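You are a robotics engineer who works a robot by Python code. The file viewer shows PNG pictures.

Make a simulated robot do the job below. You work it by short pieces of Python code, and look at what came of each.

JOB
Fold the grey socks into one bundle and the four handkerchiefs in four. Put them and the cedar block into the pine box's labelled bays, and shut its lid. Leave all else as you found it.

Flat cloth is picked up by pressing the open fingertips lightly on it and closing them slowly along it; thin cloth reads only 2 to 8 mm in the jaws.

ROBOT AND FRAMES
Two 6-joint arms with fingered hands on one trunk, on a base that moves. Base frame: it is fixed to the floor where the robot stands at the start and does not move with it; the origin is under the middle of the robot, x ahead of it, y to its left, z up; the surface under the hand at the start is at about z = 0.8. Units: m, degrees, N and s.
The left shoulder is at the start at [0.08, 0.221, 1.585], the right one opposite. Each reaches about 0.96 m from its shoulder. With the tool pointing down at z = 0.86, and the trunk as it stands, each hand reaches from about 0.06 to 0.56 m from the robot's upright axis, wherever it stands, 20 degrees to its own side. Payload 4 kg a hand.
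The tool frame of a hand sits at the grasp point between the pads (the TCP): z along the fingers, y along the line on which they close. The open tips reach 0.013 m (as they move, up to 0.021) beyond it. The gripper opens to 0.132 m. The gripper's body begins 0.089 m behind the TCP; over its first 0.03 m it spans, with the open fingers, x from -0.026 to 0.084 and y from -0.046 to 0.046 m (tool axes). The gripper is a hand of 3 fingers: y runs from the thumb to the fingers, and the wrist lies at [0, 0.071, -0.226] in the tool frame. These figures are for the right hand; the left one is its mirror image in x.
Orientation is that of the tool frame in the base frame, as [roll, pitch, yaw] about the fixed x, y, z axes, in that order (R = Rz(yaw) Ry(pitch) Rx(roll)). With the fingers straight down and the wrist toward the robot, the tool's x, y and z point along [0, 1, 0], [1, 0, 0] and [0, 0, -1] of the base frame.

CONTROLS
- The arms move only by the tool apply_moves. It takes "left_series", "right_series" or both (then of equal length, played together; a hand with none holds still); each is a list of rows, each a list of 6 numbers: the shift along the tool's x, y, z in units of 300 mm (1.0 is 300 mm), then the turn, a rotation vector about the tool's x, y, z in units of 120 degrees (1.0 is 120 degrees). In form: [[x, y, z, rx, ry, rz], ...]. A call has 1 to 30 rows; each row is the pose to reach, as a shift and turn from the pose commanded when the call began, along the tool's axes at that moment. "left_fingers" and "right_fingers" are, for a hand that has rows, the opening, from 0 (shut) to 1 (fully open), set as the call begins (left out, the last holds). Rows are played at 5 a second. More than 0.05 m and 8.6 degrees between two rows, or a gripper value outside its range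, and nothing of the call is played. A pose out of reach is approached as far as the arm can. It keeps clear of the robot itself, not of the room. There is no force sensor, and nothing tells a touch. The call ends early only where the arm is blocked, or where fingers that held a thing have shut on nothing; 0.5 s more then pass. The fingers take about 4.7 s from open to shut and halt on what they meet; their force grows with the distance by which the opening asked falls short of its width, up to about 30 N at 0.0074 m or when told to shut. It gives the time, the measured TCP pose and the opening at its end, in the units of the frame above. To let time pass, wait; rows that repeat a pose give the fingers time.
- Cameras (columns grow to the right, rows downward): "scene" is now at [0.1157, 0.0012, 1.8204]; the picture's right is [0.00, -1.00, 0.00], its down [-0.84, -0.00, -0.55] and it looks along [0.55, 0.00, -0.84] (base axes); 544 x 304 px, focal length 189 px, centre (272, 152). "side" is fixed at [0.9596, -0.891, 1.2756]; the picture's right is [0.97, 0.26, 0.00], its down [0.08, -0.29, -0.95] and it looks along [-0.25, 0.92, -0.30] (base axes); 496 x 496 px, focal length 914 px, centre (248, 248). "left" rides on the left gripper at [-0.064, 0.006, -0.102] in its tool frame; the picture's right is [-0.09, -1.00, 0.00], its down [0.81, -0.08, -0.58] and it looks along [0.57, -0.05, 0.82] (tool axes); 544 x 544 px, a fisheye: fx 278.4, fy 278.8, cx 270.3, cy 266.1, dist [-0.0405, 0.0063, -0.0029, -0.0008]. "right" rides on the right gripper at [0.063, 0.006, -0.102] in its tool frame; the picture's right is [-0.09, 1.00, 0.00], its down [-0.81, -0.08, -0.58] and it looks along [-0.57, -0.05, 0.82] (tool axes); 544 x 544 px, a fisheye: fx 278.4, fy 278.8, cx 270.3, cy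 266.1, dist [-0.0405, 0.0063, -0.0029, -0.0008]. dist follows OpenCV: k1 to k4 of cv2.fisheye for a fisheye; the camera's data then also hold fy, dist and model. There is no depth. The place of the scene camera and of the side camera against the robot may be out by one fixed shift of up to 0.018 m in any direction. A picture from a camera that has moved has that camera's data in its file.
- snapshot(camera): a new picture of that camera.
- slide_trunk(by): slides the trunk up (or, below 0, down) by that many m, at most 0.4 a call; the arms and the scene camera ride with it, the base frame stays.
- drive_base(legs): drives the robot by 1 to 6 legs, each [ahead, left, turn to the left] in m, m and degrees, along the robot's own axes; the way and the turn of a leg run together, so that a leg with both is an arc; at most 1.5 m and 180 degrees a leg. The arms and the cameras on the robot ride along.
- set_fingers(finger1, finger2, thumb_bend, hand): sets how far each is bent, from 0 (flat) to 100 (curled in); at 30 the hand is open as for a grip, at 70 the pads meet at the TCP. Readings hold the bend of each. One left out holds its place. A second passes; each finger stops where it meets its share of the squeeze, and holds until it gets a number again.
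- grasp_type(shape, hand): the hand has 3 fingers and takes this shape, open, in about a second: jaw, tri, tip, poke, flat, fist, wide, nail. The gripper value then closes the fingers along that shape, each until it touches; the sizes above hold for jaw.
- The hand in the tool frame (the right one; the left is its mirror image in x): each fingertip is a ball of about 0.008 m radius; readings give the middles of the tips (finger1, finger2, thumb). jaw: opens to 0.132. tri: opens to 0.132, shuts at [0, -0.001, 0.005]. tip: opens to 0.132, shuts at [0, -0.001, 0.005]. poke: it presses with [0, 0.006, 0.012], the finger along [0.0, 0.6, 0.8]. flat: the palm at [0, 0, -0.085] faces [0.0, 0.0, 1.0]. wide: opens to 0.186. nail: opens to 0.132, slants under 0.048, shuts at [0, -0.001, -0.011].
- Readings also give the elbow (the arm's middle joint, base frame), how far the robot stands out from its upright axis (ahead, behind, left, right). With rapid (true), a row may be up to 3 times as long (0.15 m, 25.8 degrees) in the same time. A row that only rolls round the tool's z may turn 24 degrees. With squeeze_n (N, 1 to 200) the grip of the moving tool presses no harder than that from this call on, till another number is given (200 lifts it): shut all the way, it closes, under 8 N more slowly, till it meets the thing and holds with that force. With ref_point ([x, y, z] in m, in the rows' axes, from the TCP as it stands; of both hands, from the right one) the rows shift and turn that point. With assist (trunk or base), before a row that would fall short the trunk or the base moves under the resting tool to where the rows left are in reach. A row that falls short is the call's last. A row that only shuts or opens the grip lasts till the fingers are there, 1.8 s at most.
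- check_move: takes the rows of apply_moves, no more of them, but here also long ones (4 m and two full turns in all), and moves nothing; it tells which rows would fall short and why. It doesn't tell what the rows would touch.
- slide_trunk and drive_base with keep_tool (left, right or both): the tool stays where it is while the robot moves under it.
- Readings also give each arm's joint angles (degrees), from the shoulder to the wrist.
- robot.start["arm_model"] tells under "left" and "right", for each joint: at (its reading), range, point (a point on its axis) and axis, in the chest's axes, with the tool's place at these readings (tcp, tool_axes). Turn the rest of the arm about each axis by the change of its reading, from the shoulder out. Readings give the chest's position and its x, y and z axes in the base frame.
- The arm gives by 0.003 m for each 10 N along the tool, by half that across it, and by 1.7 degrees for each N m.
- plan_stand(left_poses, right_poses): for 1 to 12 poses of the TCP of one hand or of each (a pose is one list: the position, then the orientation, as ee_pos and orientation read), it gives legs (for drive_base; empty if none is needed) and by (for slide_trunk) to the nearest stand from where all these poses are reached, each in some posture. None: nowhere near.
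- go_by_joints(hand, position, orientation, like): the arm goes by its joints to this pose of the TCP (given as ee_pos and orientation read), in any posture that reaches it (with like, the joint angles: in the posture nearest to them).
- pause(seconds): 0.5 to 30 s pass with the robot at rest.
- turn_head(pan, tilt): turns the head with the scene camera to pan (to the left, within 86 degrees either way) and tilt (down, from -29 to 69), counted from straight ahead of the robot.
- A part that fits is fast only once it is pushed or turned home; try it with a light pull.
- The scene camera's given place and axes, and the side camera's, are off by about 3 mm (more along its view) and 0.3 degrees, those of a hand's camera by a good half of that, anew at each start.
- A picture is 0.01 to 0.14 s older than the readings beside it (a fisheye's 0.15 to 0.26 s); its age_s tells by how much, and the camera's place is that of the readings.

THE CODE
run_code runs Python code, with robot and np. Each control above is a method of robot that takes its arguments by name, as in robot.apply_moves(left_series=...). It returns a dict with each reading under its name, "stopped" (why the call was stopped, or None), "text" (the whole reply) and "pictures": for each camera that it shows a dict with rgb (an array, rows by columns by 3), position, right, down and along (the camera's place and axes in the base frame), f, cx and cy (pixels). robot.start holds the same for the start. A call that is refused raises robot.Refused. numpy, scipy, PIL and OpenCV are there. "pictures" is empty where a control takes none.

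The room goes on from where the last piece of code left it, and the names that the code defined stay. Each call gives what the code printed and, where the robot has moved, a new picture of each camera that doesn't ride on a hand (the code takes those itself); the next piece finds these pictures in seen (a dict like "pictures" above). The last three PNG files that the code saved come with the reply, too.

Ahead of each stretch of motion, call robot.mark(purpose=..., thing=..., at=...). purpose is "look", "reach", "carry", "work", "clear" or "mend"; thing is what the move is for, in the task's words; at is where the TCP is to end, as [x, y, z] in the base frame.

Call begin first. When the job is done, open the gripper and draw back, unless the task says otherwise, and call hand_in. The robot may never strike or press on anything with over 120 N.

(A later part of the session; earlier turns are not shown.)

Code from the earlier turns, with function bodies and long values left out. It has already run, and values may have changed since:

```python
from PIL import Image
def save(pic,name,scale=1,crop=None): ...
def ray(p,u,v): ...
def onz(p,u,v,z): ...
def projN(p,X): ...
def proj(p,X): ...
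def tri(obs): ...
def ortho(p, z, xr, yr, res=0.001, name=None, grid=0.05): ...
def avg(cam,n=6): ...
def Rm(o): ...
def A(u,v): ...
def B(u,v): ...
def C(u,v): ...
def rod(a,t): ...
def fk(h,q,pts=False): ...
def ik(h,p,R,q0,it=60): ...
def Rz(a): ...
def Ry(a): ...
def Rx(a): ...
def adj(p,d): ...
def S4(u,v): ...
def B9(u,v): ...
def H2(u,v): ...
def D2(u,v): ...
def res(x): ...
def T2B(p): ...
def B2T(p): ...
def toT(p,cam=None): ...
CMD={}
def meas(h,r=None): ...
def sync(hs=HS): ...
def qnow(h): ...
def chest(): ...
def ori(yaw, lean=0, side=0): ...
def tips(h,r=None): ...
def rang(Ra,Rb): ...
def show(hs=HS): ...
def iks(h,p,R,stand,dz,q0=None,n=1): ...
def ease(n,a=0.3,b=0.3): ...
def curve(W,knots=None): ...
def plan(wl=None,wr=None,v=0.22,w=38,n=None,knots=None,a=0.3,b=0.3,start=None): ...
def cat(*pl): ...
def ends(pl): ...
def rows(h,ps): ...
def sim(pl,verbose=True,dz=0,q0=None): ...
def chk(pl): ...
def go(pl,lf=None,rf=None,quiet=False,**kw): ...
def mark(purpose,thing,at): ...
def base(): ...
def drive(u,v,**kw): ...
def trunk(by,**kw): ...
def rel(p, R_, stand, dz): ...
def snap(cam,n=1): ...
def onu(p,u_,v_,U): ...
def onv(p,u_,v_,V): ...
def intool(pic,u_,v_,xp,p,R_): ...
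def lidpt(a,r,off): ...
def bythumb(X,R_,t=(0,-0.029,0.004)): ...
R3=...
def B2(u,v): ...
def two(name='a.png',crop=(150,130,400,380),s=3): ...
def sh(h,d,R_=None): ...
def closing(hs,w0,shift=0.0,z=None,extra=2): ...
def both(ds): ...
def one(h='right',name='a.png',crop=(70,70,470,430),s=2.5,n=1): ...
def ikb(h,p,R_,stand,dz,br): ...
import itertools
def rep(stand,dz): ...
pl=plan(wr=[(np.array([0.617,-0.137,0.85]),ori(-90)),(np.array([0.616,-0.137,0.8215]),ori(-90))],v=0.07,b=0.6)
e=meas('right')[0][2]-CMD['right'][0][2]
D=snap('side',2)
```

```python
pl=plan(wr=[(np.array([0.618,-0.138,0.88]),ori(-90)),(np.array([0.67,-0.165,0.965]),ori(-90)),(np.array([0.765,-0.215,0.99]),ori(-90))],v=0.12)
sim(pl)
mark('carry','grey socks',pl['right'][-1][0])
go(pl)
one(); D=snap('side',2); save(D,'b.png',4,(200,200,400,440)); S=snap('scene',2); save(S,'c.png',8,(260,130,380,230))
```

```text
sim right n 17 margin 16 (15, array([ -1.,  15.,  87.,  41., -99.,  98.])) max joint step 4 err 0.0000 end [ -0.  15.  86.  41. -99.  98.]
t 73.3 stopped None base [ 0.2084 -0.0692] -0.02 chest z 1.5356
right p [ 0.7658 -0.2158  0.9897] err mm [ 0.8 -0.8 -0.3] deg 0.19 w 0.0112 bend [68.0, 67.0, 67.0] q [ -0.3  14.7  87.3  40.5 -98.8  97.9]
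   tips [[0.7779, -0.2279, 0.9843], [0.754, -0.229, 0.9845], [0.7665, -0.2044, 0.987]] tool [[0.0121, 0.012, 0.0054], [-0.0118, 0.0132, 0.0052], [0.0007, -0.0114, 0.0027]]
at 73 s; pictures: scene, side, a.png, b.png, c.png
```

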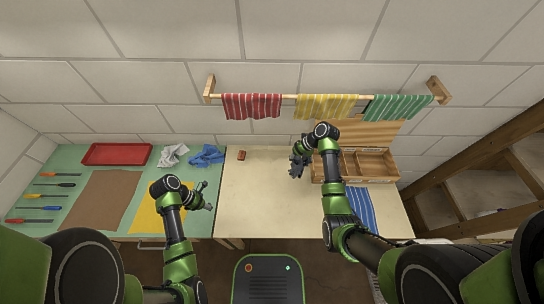

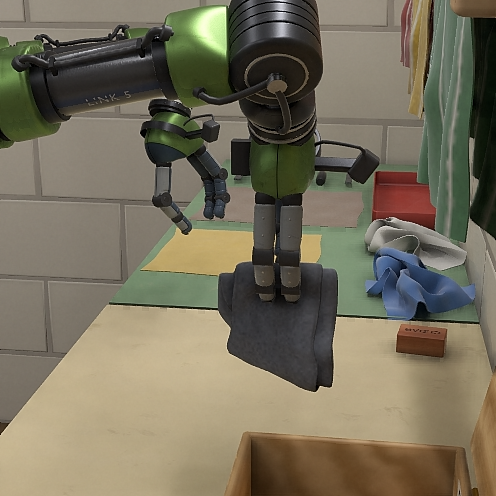

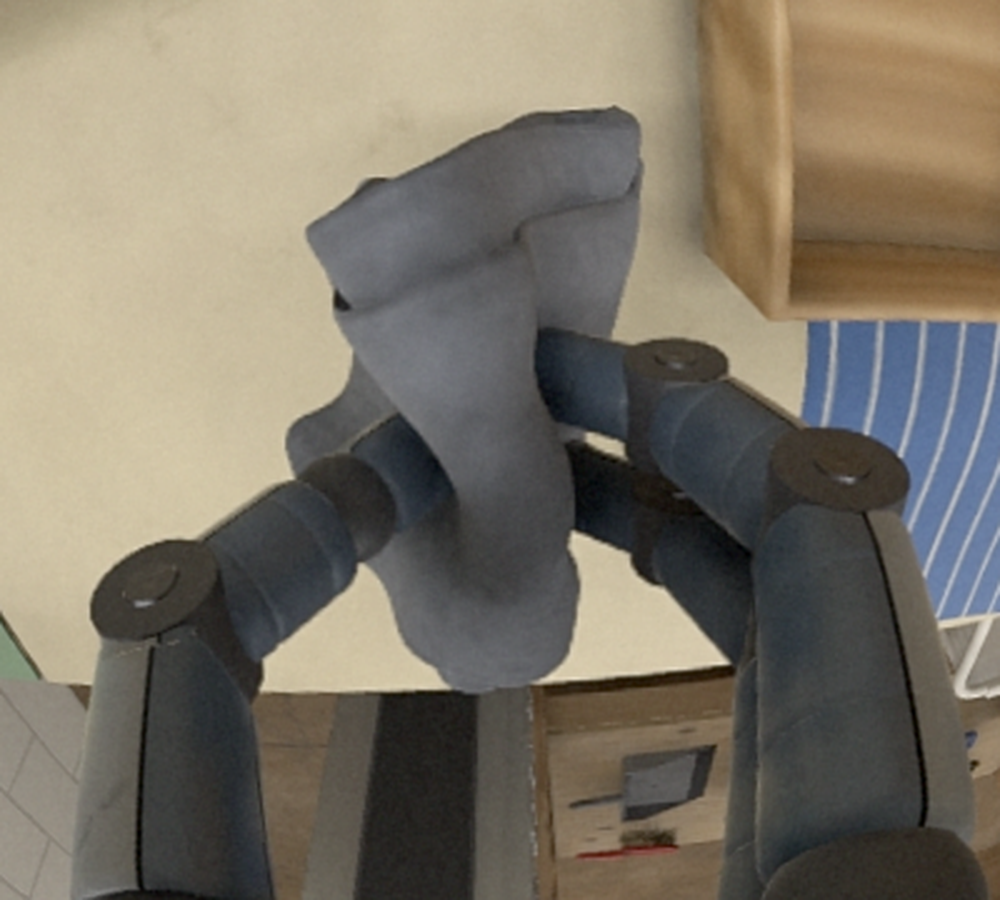

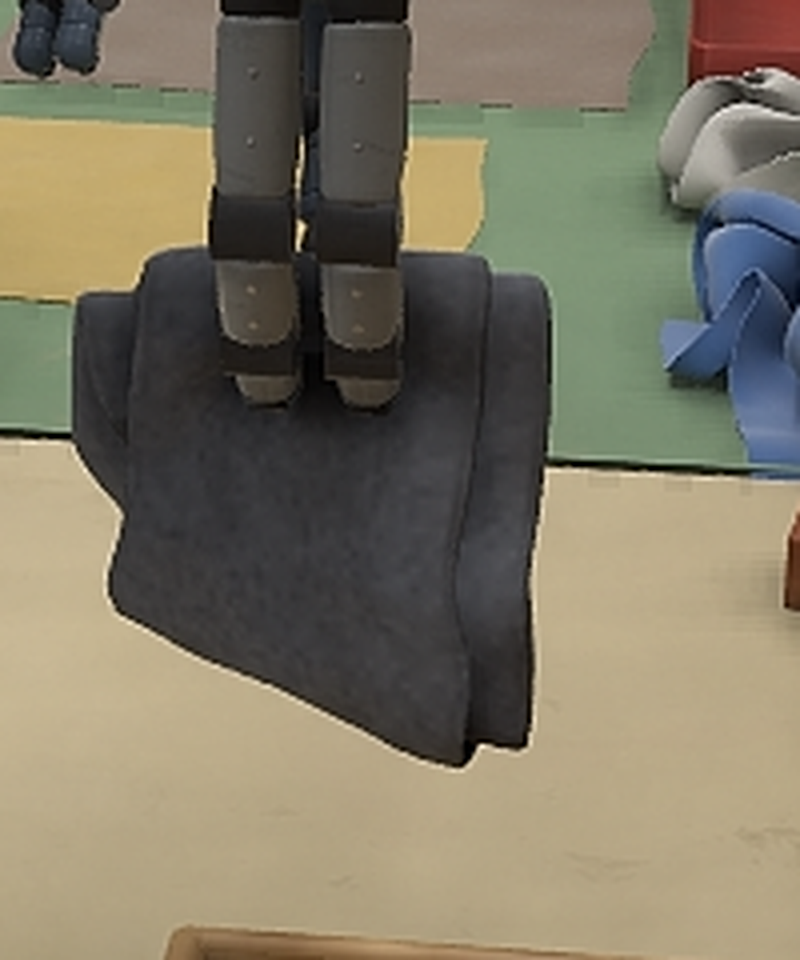

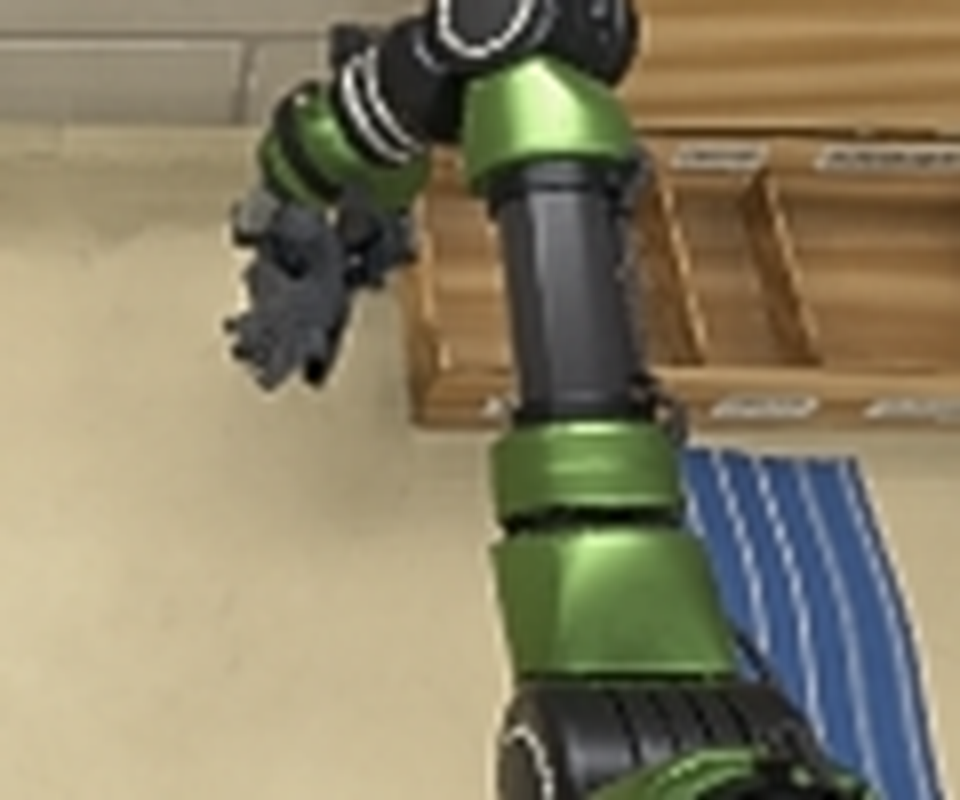

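```python
mark('carry','grey socks',CMD['right'][0])
drive(0.27,-0.2,keep_tool='right')
pl=plan(wr=[(np.array([0.795,-0.32,0.985]),ori(-90,8)),(np.array([0.822,-0.378,0.95]),ori(-90,12))],v=0.12)
sim(pl)
for p,R_ in pl['right'][::3]: print((p+R_@[0,0.071,-0.226]).round(3))
mark('carry','grey socks',pl['right'][-1][0])
go(pl)
R8=one(crop=(0,0,544,450),s=2,n=2); D=snap('side',2); save(D,'b.png',4,(260,260,496,496))
```

```text
t 77.0 stopped None base [ 0.2698 -0.1976] 0.18 chest z 1.5356
left p [0.6616 0.0906 0.9297] err mm [0. 0. 0.] deg 0.00 w 0.0393 bend [58.0, 58.0, 58.0] q [  24.1  -11.5  107.3   28.4 -114.    33.2]
   tips [[0.6878, 0.1064, 0.9333], [0.6694, 0.1202, 0.9269], [0.647, 0.0667, 0.9209]] tool [[-0.0123, 0.028, 0.0045], [0.0116, 0.0281, 0.0049], [-0.0001, -0.029, 0.004]]
right p [ 0.7649 -0.2145  0.9895] err mm [0. 0. 0.] deg 0.00 w 0.0112 bend [68.0, 67.0, 67.0] q [-17.9   8.4  95.5  37.6 -89.4 112.5]
   tips [[0.777, -0.2266, 0.9841], [0.7531, -0.2277, 0.9843], [0.7657, -0.2031, 0.9868]] tool [[0.0121, 0.012, 0.0054], [-0.0118, 0.0132, 0.0052], [0.0007, -0.0114, 0.0027]]
sim right n 10 margin 23 (5, array([ -3.,   6.,  97.,  40., -92.,  96.])) max joint step 4 err 0.0001 end [  4.   7.  90.  41. -89.  84.]
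[ 0.764 -0.291  1.216]
[ 0.762 -0.353  1.213]
[ 0.767 -0.415  1.2  ]
[ 0.775 -0.449  1.171]
t 79.4 stopped None base [ 0.2698 -0.1976] 0.18 chest z 1.5356
right p [ 0.8218 -0.3783  0.9496] err mm [-0.2 -0.3 -0.4] deg 0.20 w 0.0112 bend [68.0, 67.0, 67.0] q [  4.2   6.5  90.5  40.9 -88.7  83.6]
   tips [[0.8347, -0.3903, 0.9468], [0.8113, -0.3915, 0.942], [0.823, -0.3669, 0.9471]] tool [[0.0121, 0.012, 0.0054], [-0.0118, 0.0132, 0.0052], [0.0007, -0.0114, 0.0027]]
at 80 s; pictures: scene, side, a.png, b.png
```

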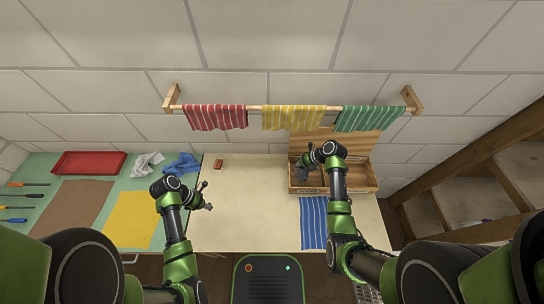

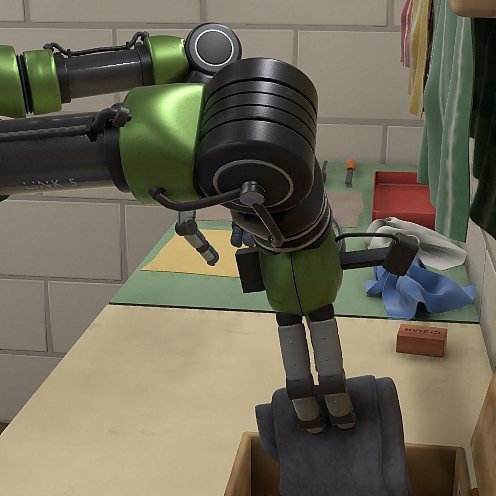

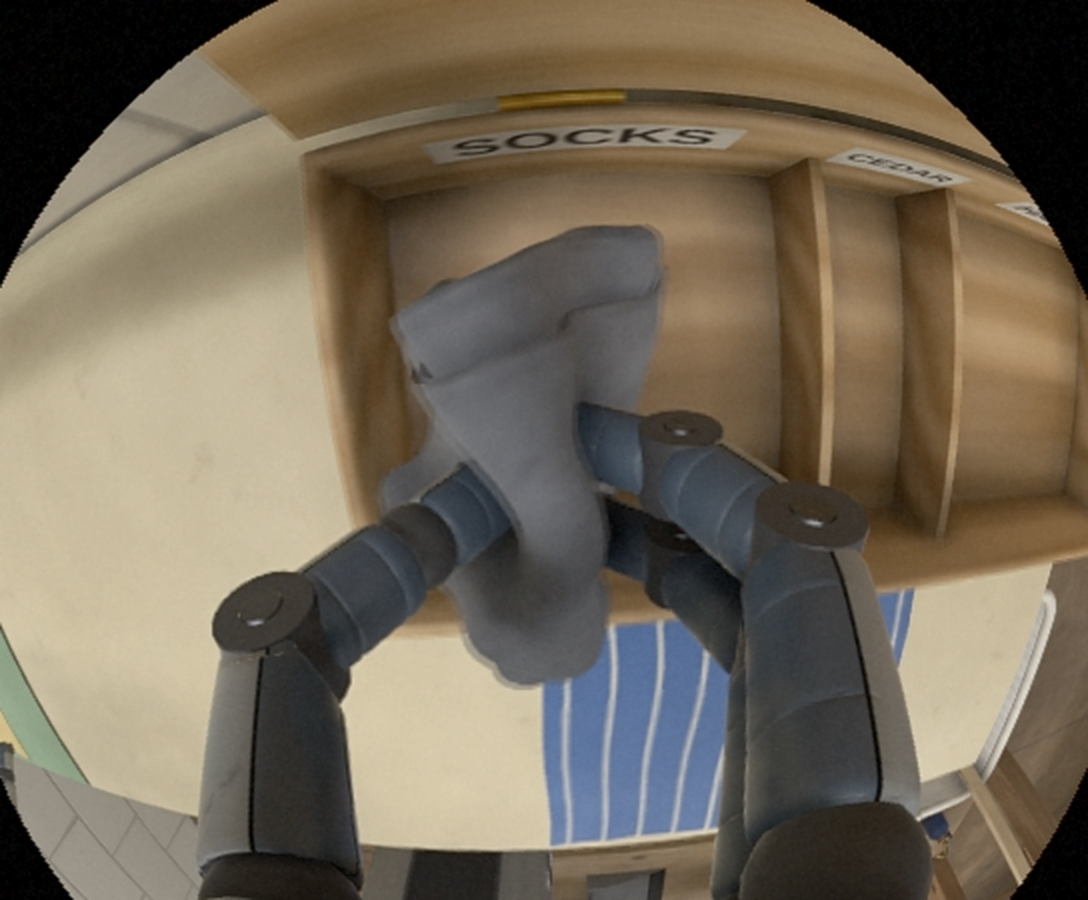

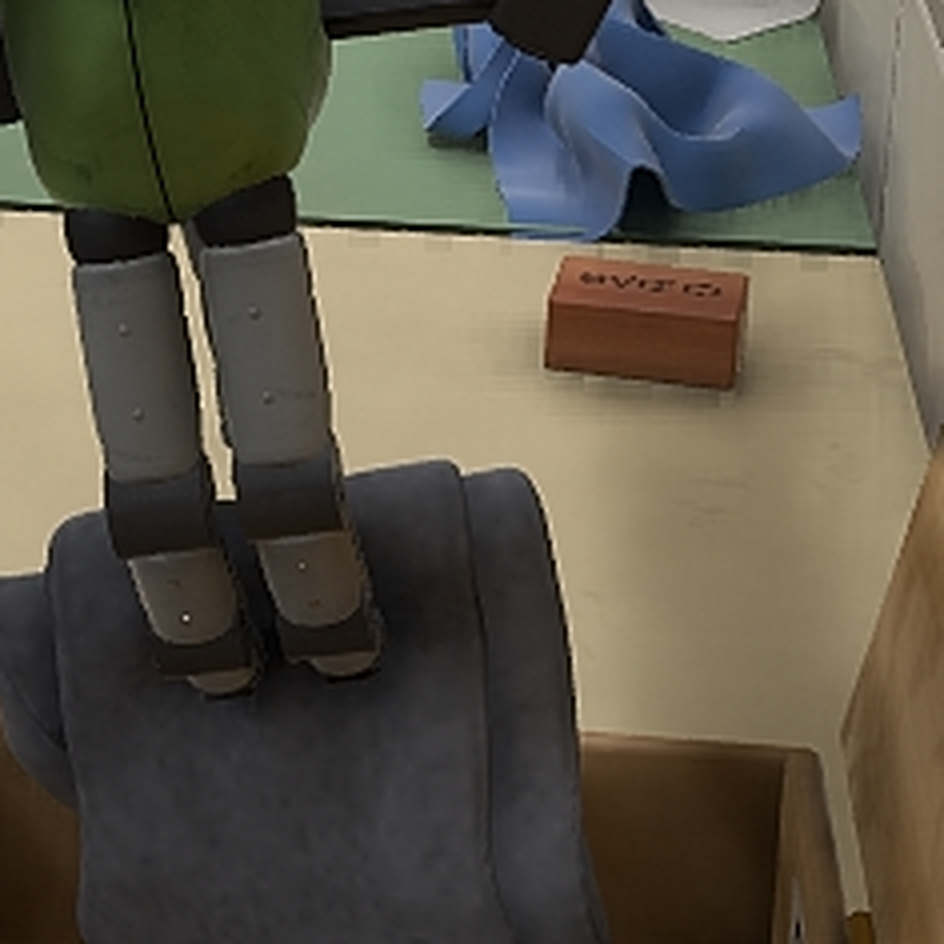

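```python
for nm,q in (('floor BL',(387,203)),('floor div1',(768,180)),('floor div2',(898,197)),('floor div2 front',(893,508)),('floor FR',(1065,495))): print(nm,onz(R8,*H2(*q),0.811).round(3))
print('div1 top back',tri([(R8,*H2(815,160)),(R3,*H2(268,298))]),'div2',tri([(R8,*H2(951,190)),(R3,*H2(304,425))]))
print('floor div1',tri([(R8,*H2(768,180)),(R3,*H2(202,310))]),'div2',tri([(R8,*H2(898,197)),(R3,*H2(238,437))]))
print('rim',onz(R8,*H2(303,155),0.884).round(3),onz(R8,*H2(400,636),0.884).round(3))
W=[(np.array([0.826,-0.381,0.905]),ori(-90,11,5)),(np.array([0.828,-0.394,0.878]),ori(-90,8,17)),(np.array([0.829,-0.410,0.853]),ori(-90,3,28))]
pl=plan(wr=W,v=0.06,w=20)
sim(pl)
for p,R_ in pl['right'][::3]+pl['right'][-1:]: print('wrist',(p+R_@[0,0.071,-0.226]).round(3),'cam',(p+R_@[0.084,0,-0.105]).round(3),'knuckle',(p+R_@[0,0.052,-0.05]).round(3),(p+R_@[0,0.036,-0.012]).round(3))
```

```text
floor BL [ 0.924 -0.315  0.811]
floor div1 [ 0.925 -0.491  0.811]
floor div2 [ 0.927 -0.569  0.811]
floor div2 front [ 0.754 -0.568  0.811]
floor FR [ 0.754 -0.748  0.811]
div1 top back (array([ 0.92611265, -0.49546583,  0.8517063 ]), [0.001472856865026098, 0.001472856865026371]) div2 (array([ 0.9263536 , -0.57137826,  0.85387707]), [0.0009849153231439834, 0.0009849153231439665])
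floor div1 (array([ 0.92458475, -0.49051473,  0.8094267 ]), [0.001216211198710143, 0.0012162111987100378]) div2 (array([ 0.92760591, -0.57104951,  0.80707301]), [0.0006895110815591286, 0.0006895110815591502])
rim [ 0.933 -0.306  0.884] [ 0.747 -0.314  0.884]
sim right n 18 margin 24 (17, array([ 19.,  32.,  26.,  63., -91.,  51.])) max joint step 6 err 0.0001 end [ 19.  32.  26.  63. -91.  51.]
wrist [ 0.775 -0.45   1.169] cam [ 0.883 -0.378  1.068] knuckle [ 0.812 -0.43   0.996] [ 0.82  -0.414  0.959]
wrist [ 0.78  -0.461  1.136] cam [ 0.886 -0.385  1.038] knuckle [ 0.815 -0.434  0.965] [ 0.822 -0.416  0.929]
wrist [ 0.786 -0.486  1.105] cam [ 0.891 -0.401  1.012] knuckle [ 0.818 -0.442  0.936] [ 0.825 -0.421  0.901]
wrist [ 0.794 -0.519  1.078] cam [ 0.895 -0.423  0.994] knuckle [ 0.82  -0.455  0.915] [ 0.826 -0.43   0.883]
wrist [ 0.804 -0.55   1.05 ] cam [ 0.901 -0.442  0.973] knuckle [ 0.823 -0.467  0.894] [ 0.827 -0.438  0.865]
wrist [ 0.815 -0.573  1.025] cam [ 0.906 -0.458  0.954] knuckle [ 0.826 -0.477  0.877] [ 0.828 -0.446  0.85 ]
wrist [ 0.817 -0.579  1.019] cam [ 0.907 -0.461  0.949] knuckle [ 0.826 -0.479  0.873] [ 0.828 -0.447  0.847]
at 80 s; pictures: none, as the robot has not moved
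```

```python
W=[(np.array([0.826,-0.382,0.903]),ori(-90,11,5)),(np.array([0.828,-0.398,0.875]),ori(-90,8,17)),(np.array([0.829,-0.418,0.848]),ori(-90,4,28))]
pl=plan(wr=W,v=0.07,w=22)
sim(pl)
mark('carry','grey socks',pl['right'][-1][0])
go(pl)
one(crop=(0,0,544,450),s=2); S=snap('scene',2); save(S,'c.png',9,(270,130,390,215))
```

```text
sim right n 16 margin 19 (15, array([ 20.,  34.,  21.,  63., -90.,  47.])) max joint step 8 err 0.0001 end [ 20.  34.  21.  63. -90.  47.]
t 84.5 stopped None base [ 0.2698 -0.1976] 0.18 chest z 1.5356
right p [ 0.8295 -0.4185  0.8477] err mm [ 0.5 -0.5 -0.3] deg 0.14 w 0.0114 bend [68.0, 67.0, 67.0] q [ 19.9  31.1  25.5  62.8 -90.9  49.4]
   tips [[0.8419, -0.427, 0.838], [0.8177, -0.428, 0.8375], [0.8304, -0.4072, 0.8507]] tool [[0.0121, 0.012, 0.0054], [-0.0121, 0.0132, 0.0037], [0.0007, -0.0114, 0.0027]]
at 85 s; pictures: scene, side, a.png, c.png
```

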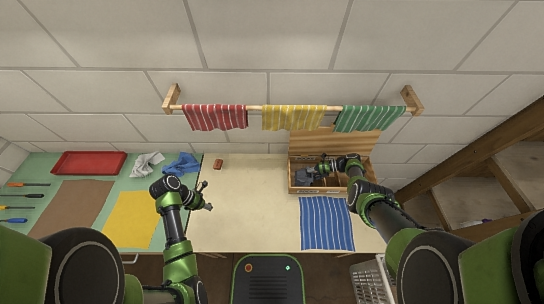

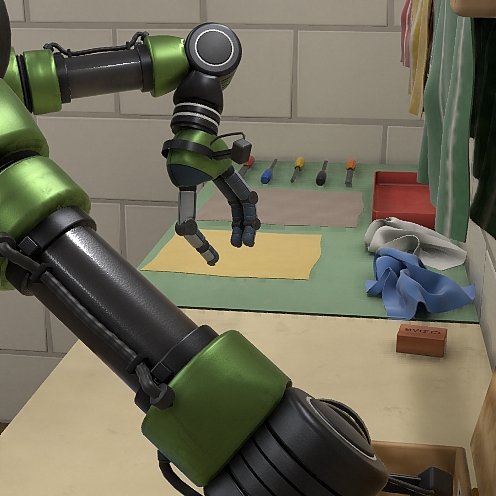

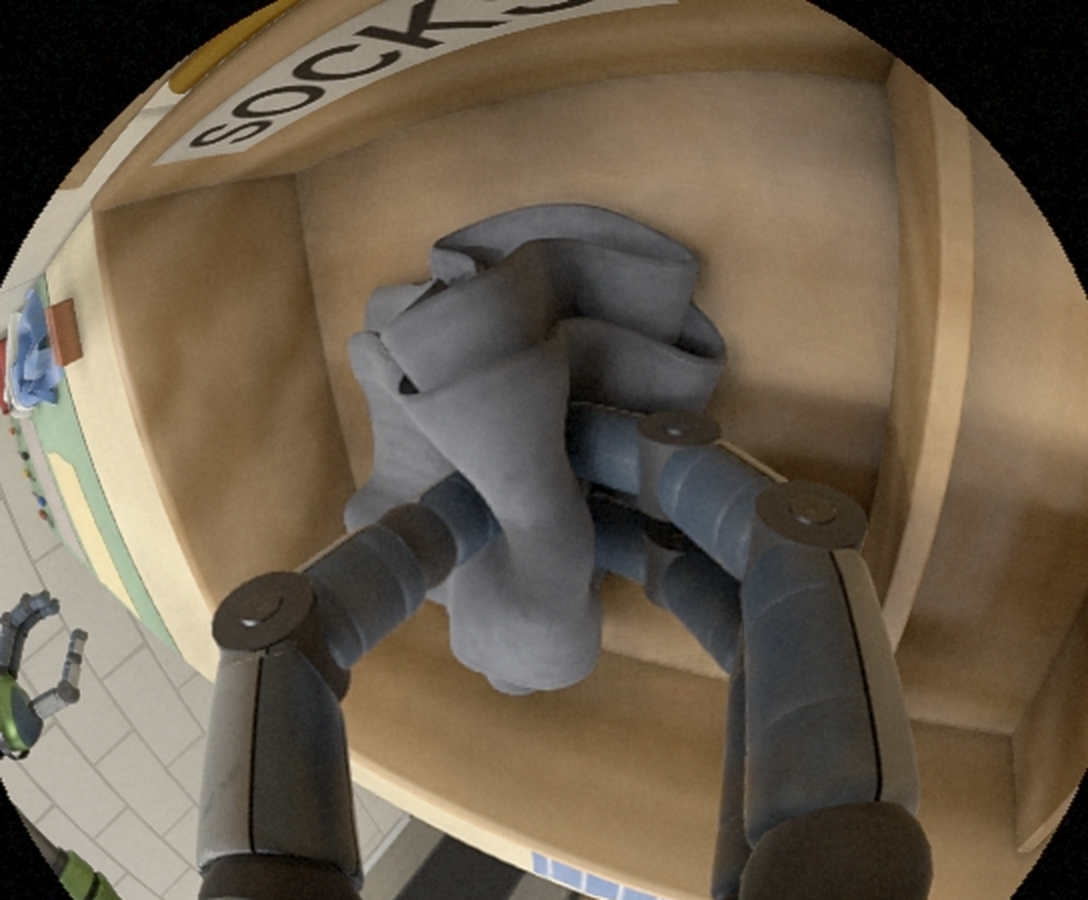

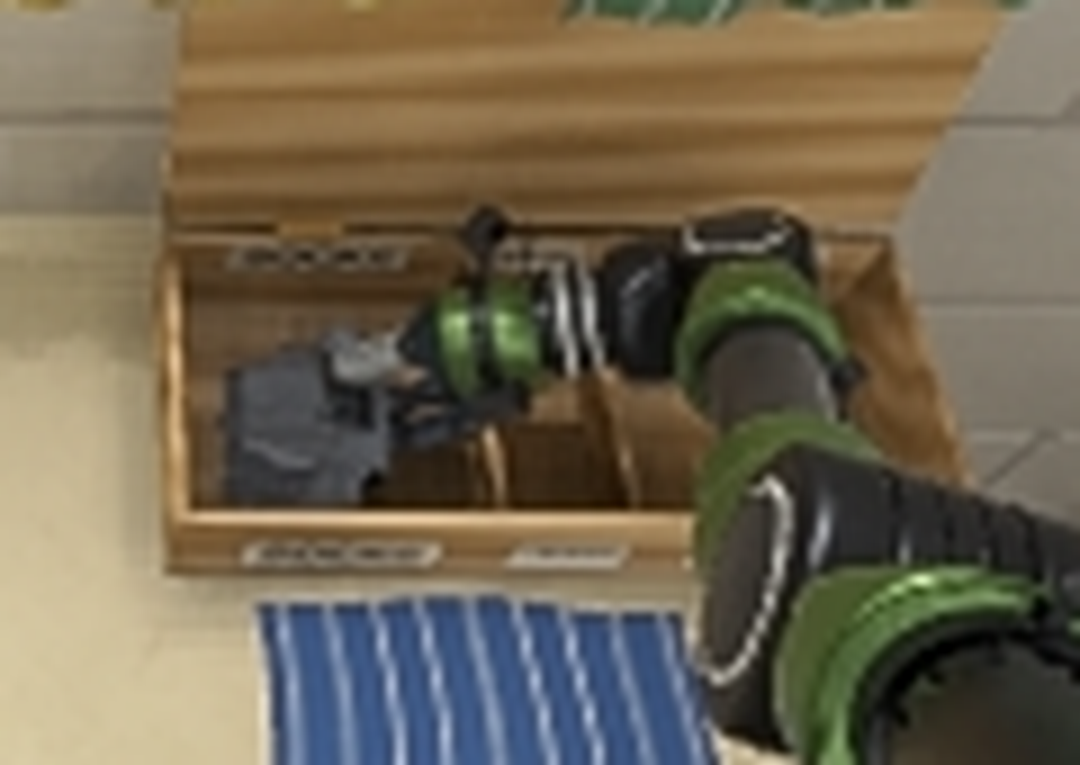

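```python
R9=snap('right',3)
for nm,q,z in (('loop1',(697,258),0.818),('loop2',(724,355),0.82),('bulge',(560,205),0.825),('left bulge',(432,250),0.825),('cuff',(370,290),0.815),('cuff2',(345,515),0.815)): print(nm,onz(R9,*H2(*q),z).round(3))
im=R9['rgb'][80:260,150:390]; im=(255*(im/255.)**0.7).astype(np.uint8); Image.fromarray(im).resize((1200,900),Image.LANCZOS).save('a.png')
print(R9['position'])
```

```text
loop1 [ 0.879 -0.446  0.818]
loop2 [ 0.857 -0.452  0.82 ]
bulge [ 0.892 -0.418  0.825]
left bulge [ 0.885 -0.381  0.825]
cuff [ 0.875 -0.346  0.815]
cuff2 [ 0.788 -0.306  0.815]
[ 0.88560456 -0.4739394   0.9387    ]
at 85 s; pictures: a.png
```

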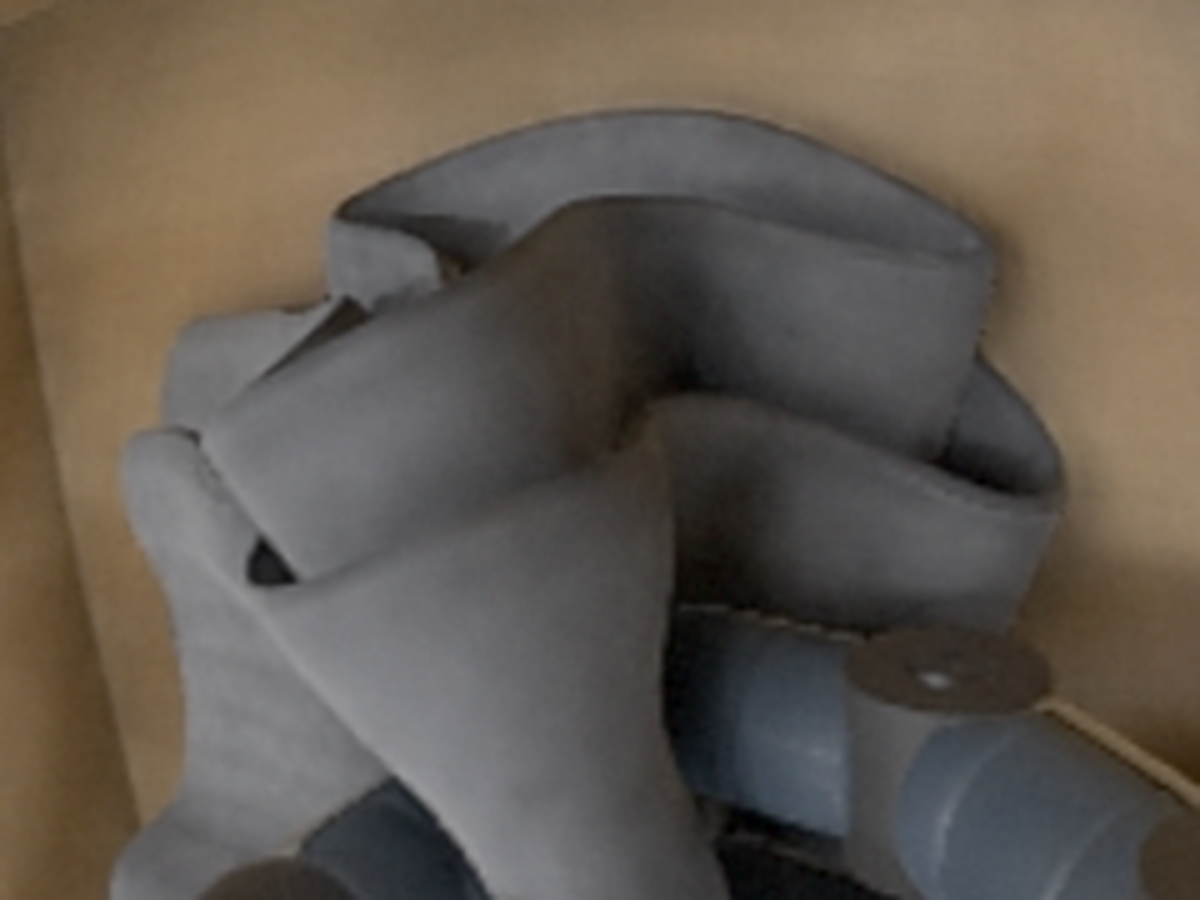

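```python
W=[(np.array([0.827,-0.405,0.895]),ori(-90,8,32)),(np.array([0.826,-0.362,0.912]),ori(-90,10,42))]
pl=plan(wr=W,v=0.08,w=25)
sim(pl)
mark('mend','grey socks',pl['right'][-1][0])
go(pl)
R9=one(crop=(0,0,544,450),s=2); S=snap('scene',2); save(S,'c.png',9,(270,130,390,215)); D=snap('side',2); save(D,'b.png',4,(260,300,496,496))
```

```text
sim right n 10 margin 18 (6, array([ 19.,  19.,  52.,  74., -97.,  61.])) max joint step 9 err 0.0000 end [ 18.  19.  49.  79. -97.  59.]
t 87.0 stopped None base [ 0.2698 -0.1976] 0.18 chest z 1.5356
right p [ 0.8256 -0.3623  0.9121] err mm [-0.4 -0.3  0.1] deg 0.22 w 0.0112 bend [68.0, 67.0, 67.0] q [ 18.4  18.3  50.2  79.  -97.2  59.4]
   tips [[0.8376, -0.3684, 0.9032], [0.8143, -0.3684, 0.899], [0.8267, -0.3522, 0.9178]] tool [[0.0114, 0.0105, 0.0046], [-0.0121, 0.0132, 0.0037], [0.0007, -0.0114, 0.0027]]
at 88 s; pictures: scene, side, a.png, c.png, b.png
```

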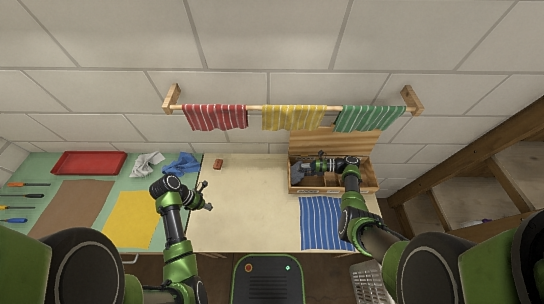

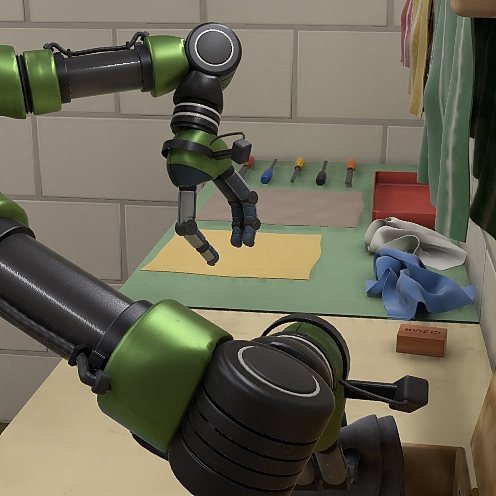

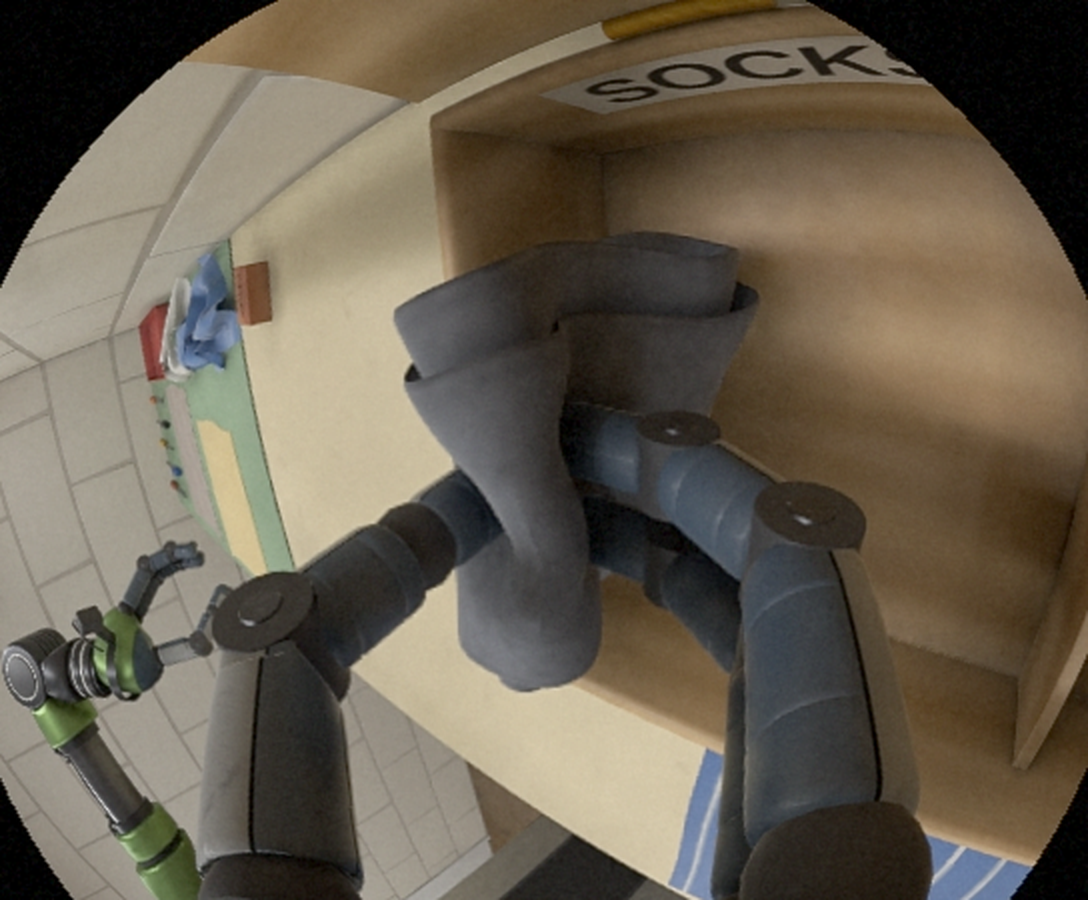

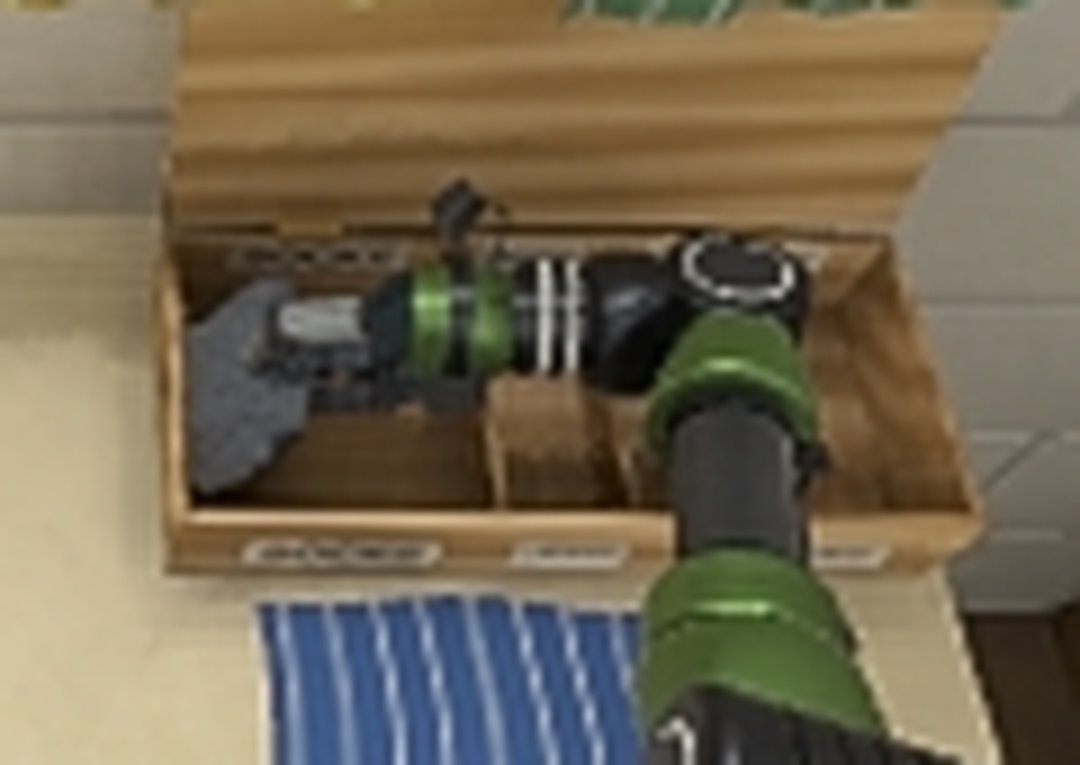

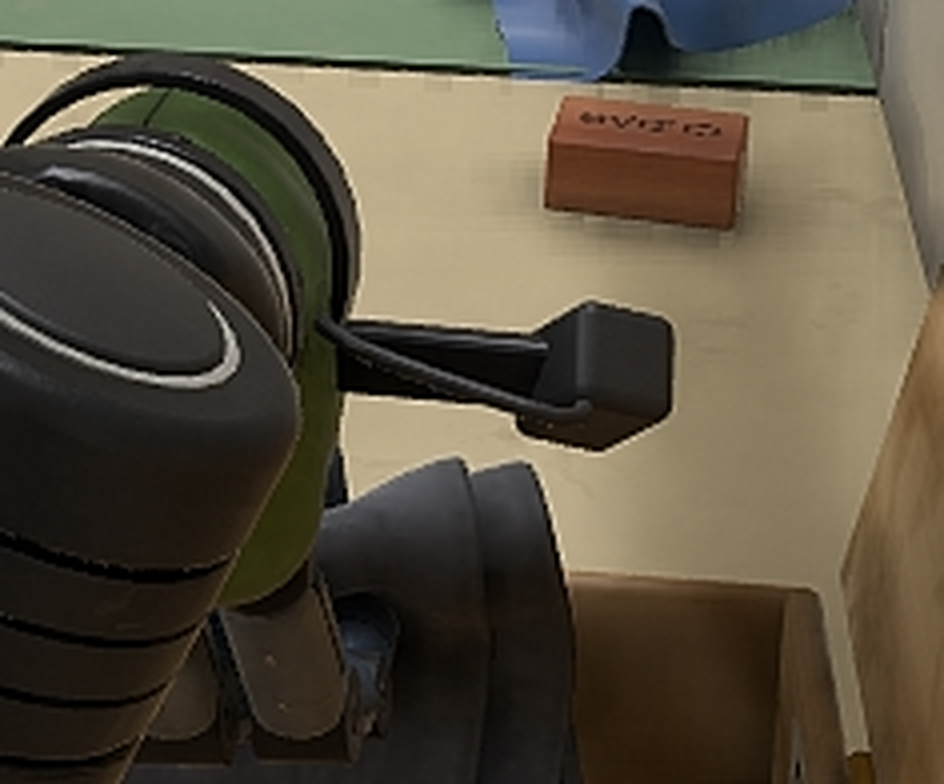

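```python
for U in (0.865,0.875,0.885): print(onu(R9,*H2(757,297),U).round(3),onu(R9,*H2(738,250),U+0.015).round(3))
W=[(np.array([0.826,-0.352,0.897]),ori(-90,10,42)),(np.array([0.826,-0.358,0.889]),ori(-90,10,42)),(np.array([0.826,-0.385,0.881]),ori(-90,9,41)),(np.array([0.827,-0.405,0.868]),ori(-90,8,38))]
pl=plan(wr=W,v=0.05,w=25)
sim(pl)
mark('mend','grey socks',pl['right'][-1][0])
go(pl)
R9=one(crop=(0,0,544,450),s=2); S=snap('scene',2); save(S,'c.png',9,(270,130,390,215))
```

```text
[ 0.865 -0.358  0.773] [ 0.88  -0.38   0.845]
[ 0.875 -0.514  1.178] [ 0.89  -0.317  0.694]
[ 0.885 -0.67   1.583] [ 0.9   -0.253  0.542]
sim right n 11 margin 16 (10, array([ 22.,  33.,  18.,  71., -95.,  43.])) max joint step 4 err 0.0000 end [ 22.  33.  18.  71. -95.  43.]
t 90.5 stopped None base [ 0.2698 -0.1976] 0.18 chest z 1.5356
right p [ 0.8274 -0.4057  0.8681] err mm [ 0.4 -0.7  0.1] deg 0.11 w 0.0112 bend [68.0, 67.0, 67.0] q [ 22.1  30.4  24.1  71.4 -95.7  45.3]
   tips [[0.8404, -0.4119, 0.8586], [0.816, -0.4128, 0.8557], [0.8285, -0.3951, 0.8731]] tool [[0.0123, 0.0108, 0.0054], [-0.0121, 0.0132, 0.0037], [0.0007, -0.0114, 0.0027]]
at 91 s; pictures: scene, side, a.png, c.png
```

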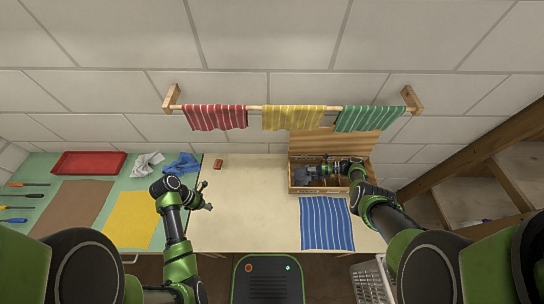

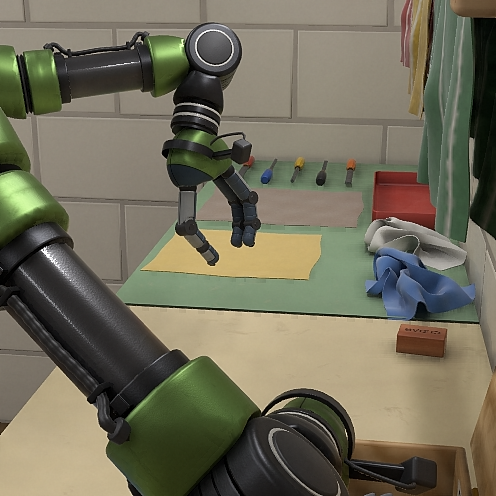

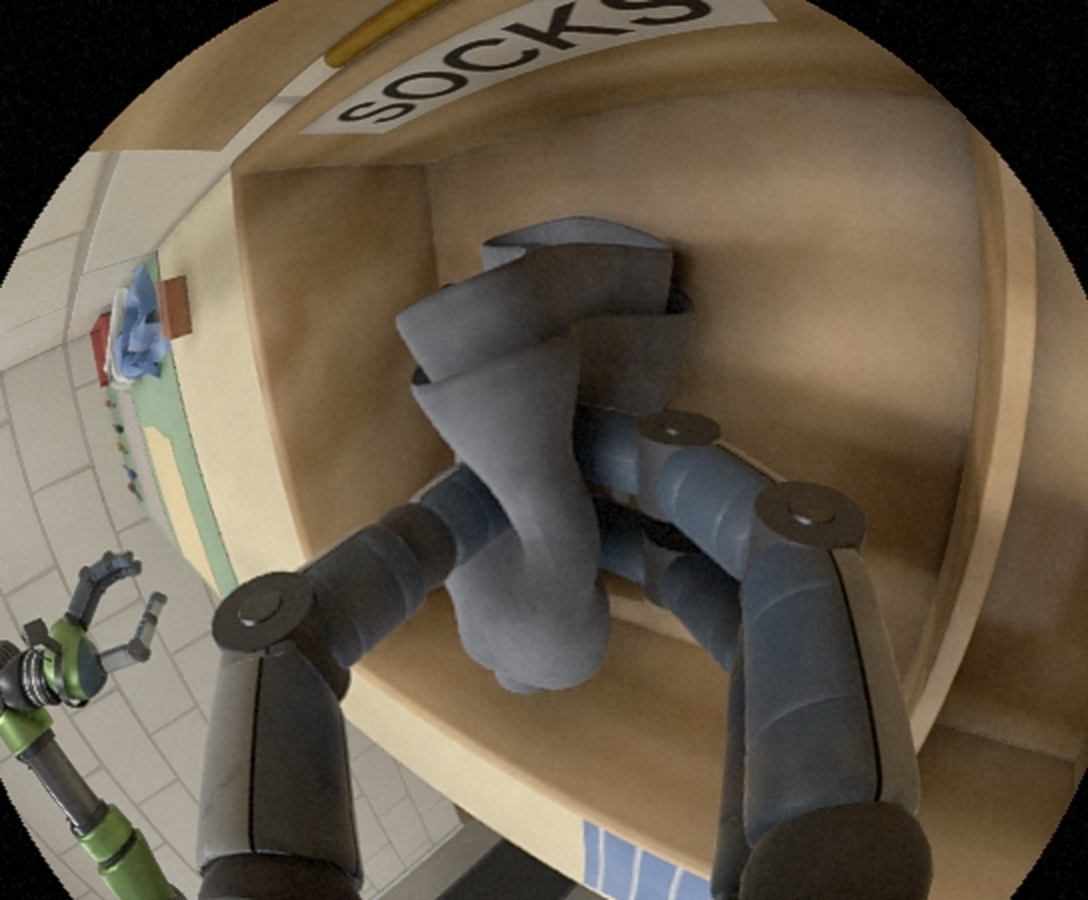

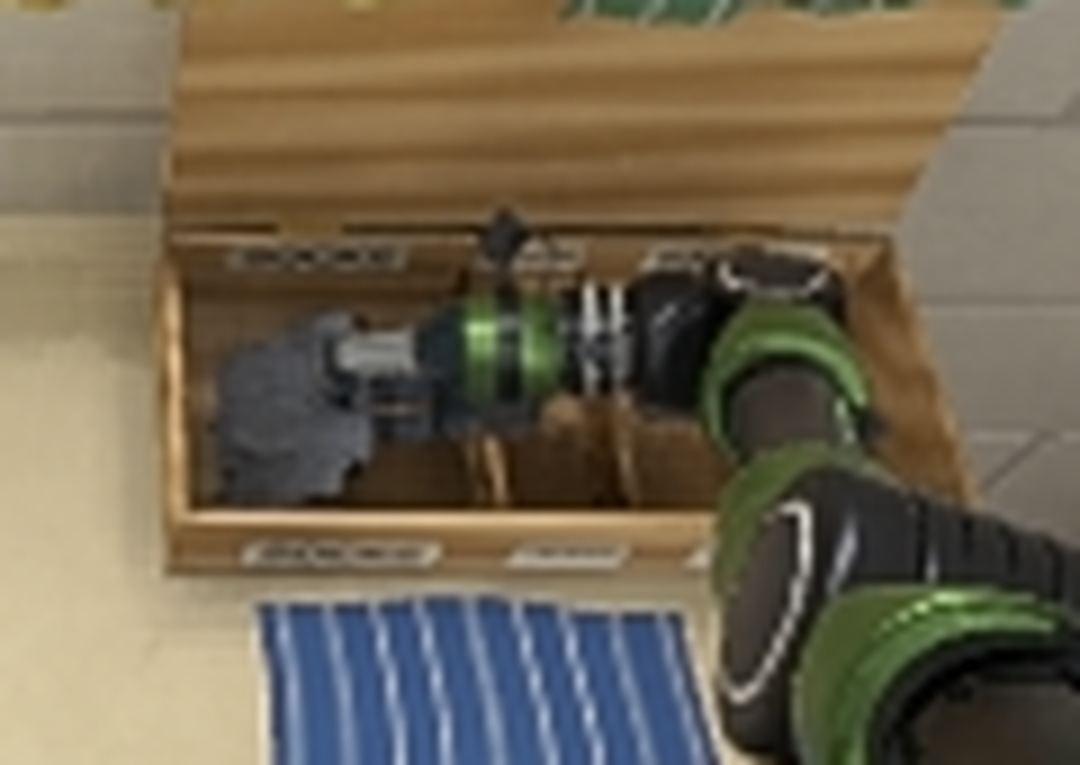

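```python
R9=snap('right',3)
print(R9['position'])
for nm,q in (('loop1',(672,245)),('loop2',(692,312)),('bulge',(580,217)),('left',(483,243)),('mid',(525,252)),('pinchside',(572,322))):
    print(nm,[onz(R9,*H2(*q),z).round(3) for z in (0.812,0.825,0.84,0.855)])
im=R9['rgb'][80:260,150:390]; im=(255*(im/255.)**0.7).astype(np.uint8); Image.fromarray(im).resize((1200,900),Image.LANCZOS).save('a.png')
```

```text
[ 0.87583564 -0.4782252   0.9511    ]
loop1 [array([ 0.882, -0.412,  0.812]), array([ 0.881, -0.418,  0.825]), array([ 0.88 , -0.425,  0.84 ]), array([ 0.88 , -0.432,  0.855])]
loop2 [array([ 0.863, -0.417,  0.812]), array([ 0.864, -0.423,  0.825]), array([ 0.866, -0.429,  0.84 ]), array([ 0.867, -0.436,  0.855])]
bulge [array([ 0.892, -0.383,  0.812]), array([ 0.89 , -0.392,  0.825]), array([ 0.889, -0.402,  0.84 ]), array([ 0.887, -0.413,  0.855])]
left [array([ 0.888, -0.343,  0.812]), array([ 0.887, -0.356,  0.825]), array([ 0.886, -0.37 ,  0.84 ]), array([ 0.884, -0.385,  0.855])]
mid [array([ 0.883, -0.361,  0.812]), array([ 0.882, -0.372,  0.825]), array([ 0.881, -0.385,  0.84 ]), array([ 0.881, -0.397,  0.855])]
pinchside [array([ 0.859, -0.377,  0.812]), array([ 0.861, -0.386,  0.825]), array([ 0.863, -0.397,  0.84 ]), array([ 0.864, -0.408,  0.855])]
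at 91 s; pictures: a.png
```

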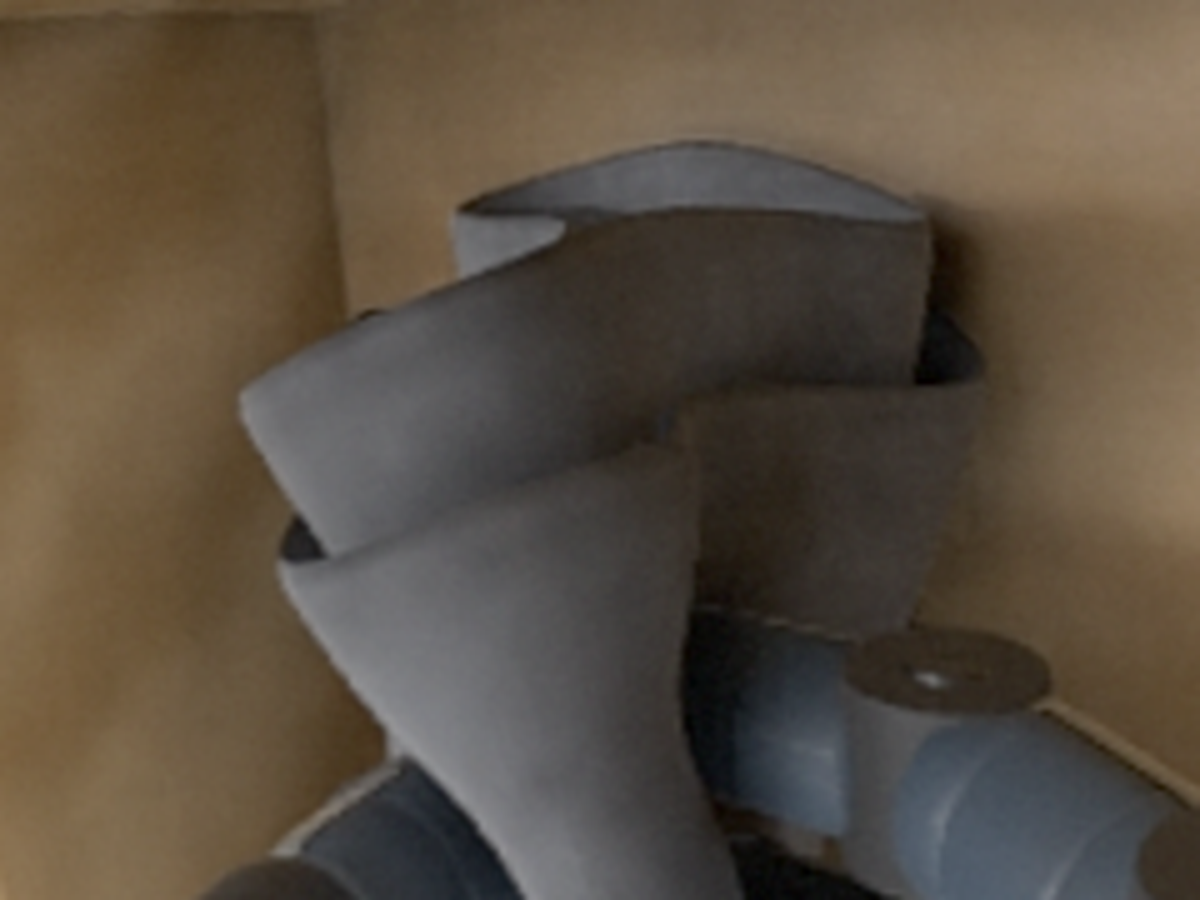

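```python
W=[(np.array([0.824,-0.385,0.935]),ori(-90,9,38)),(np.array([0.822,-0.33,0.985]),ori(-90,9,38)),(np.array([0.822,-0.268,0.972]),ori(-90,8,38)),(np.array([0.824,-0.262,0.935]),ori(-90,6,38))]
p1=plan(wr=W,v=0.12)
W=[(np.array([0.826,-0.31,0.917]),ori(-90,5,40)),(np.array([0.827,-0.35,0.895]),ori(-90,5,40)),(np.array([0.828,-0.378,0.868]),ori(-90,5,38)),(np.array([0.828,-0.392,0.852]),ori(-90,5,35))]
p2=plan(wr=W,v=0.07,start=ends(p1))
sim(cat(p1,p2))
mark('mend','grey socks',p2['right'][-1][0])
go(cat(p1,p2))
R9=one(crop=(0,0,544,450),s=2); S=snap('scene',2); save(S,'c.png',9,(270,130,390,215))
```

```text
sim right n 31 margin -7 (30, array([ 19.,  45.,  -5.,  69., -88.,  33.])) max joint step 28 err 0.0060 end [ 19.  45.  -5.  69. -88.  33.]
t 97.4 stopped None base [ 0.2698 -0.1976] 0.18 chest z 1.5356
right p [ 0.8263 -0.3862  0.8602] err mm [-1.7  5.8  8.2] deg 1.40 w 0.0116 bend [68.0, 67.0, 67.0] q [ 19.1  32.7  19.4  70.1 -93.2  45.3]
   tips [[0.8387, -0.3943, 0.8509], [0.8146, -0.394, 0.8485], [0.8272, -0.3755, 0.8648]] tool [[0.0121, 0.0121, 0.0038], [-0.0121, 0.0132, 0.0037], [0.0007, -0.0114, 0.0027]]
at 97 s; pictures: scene, side, a.png, c.png
```

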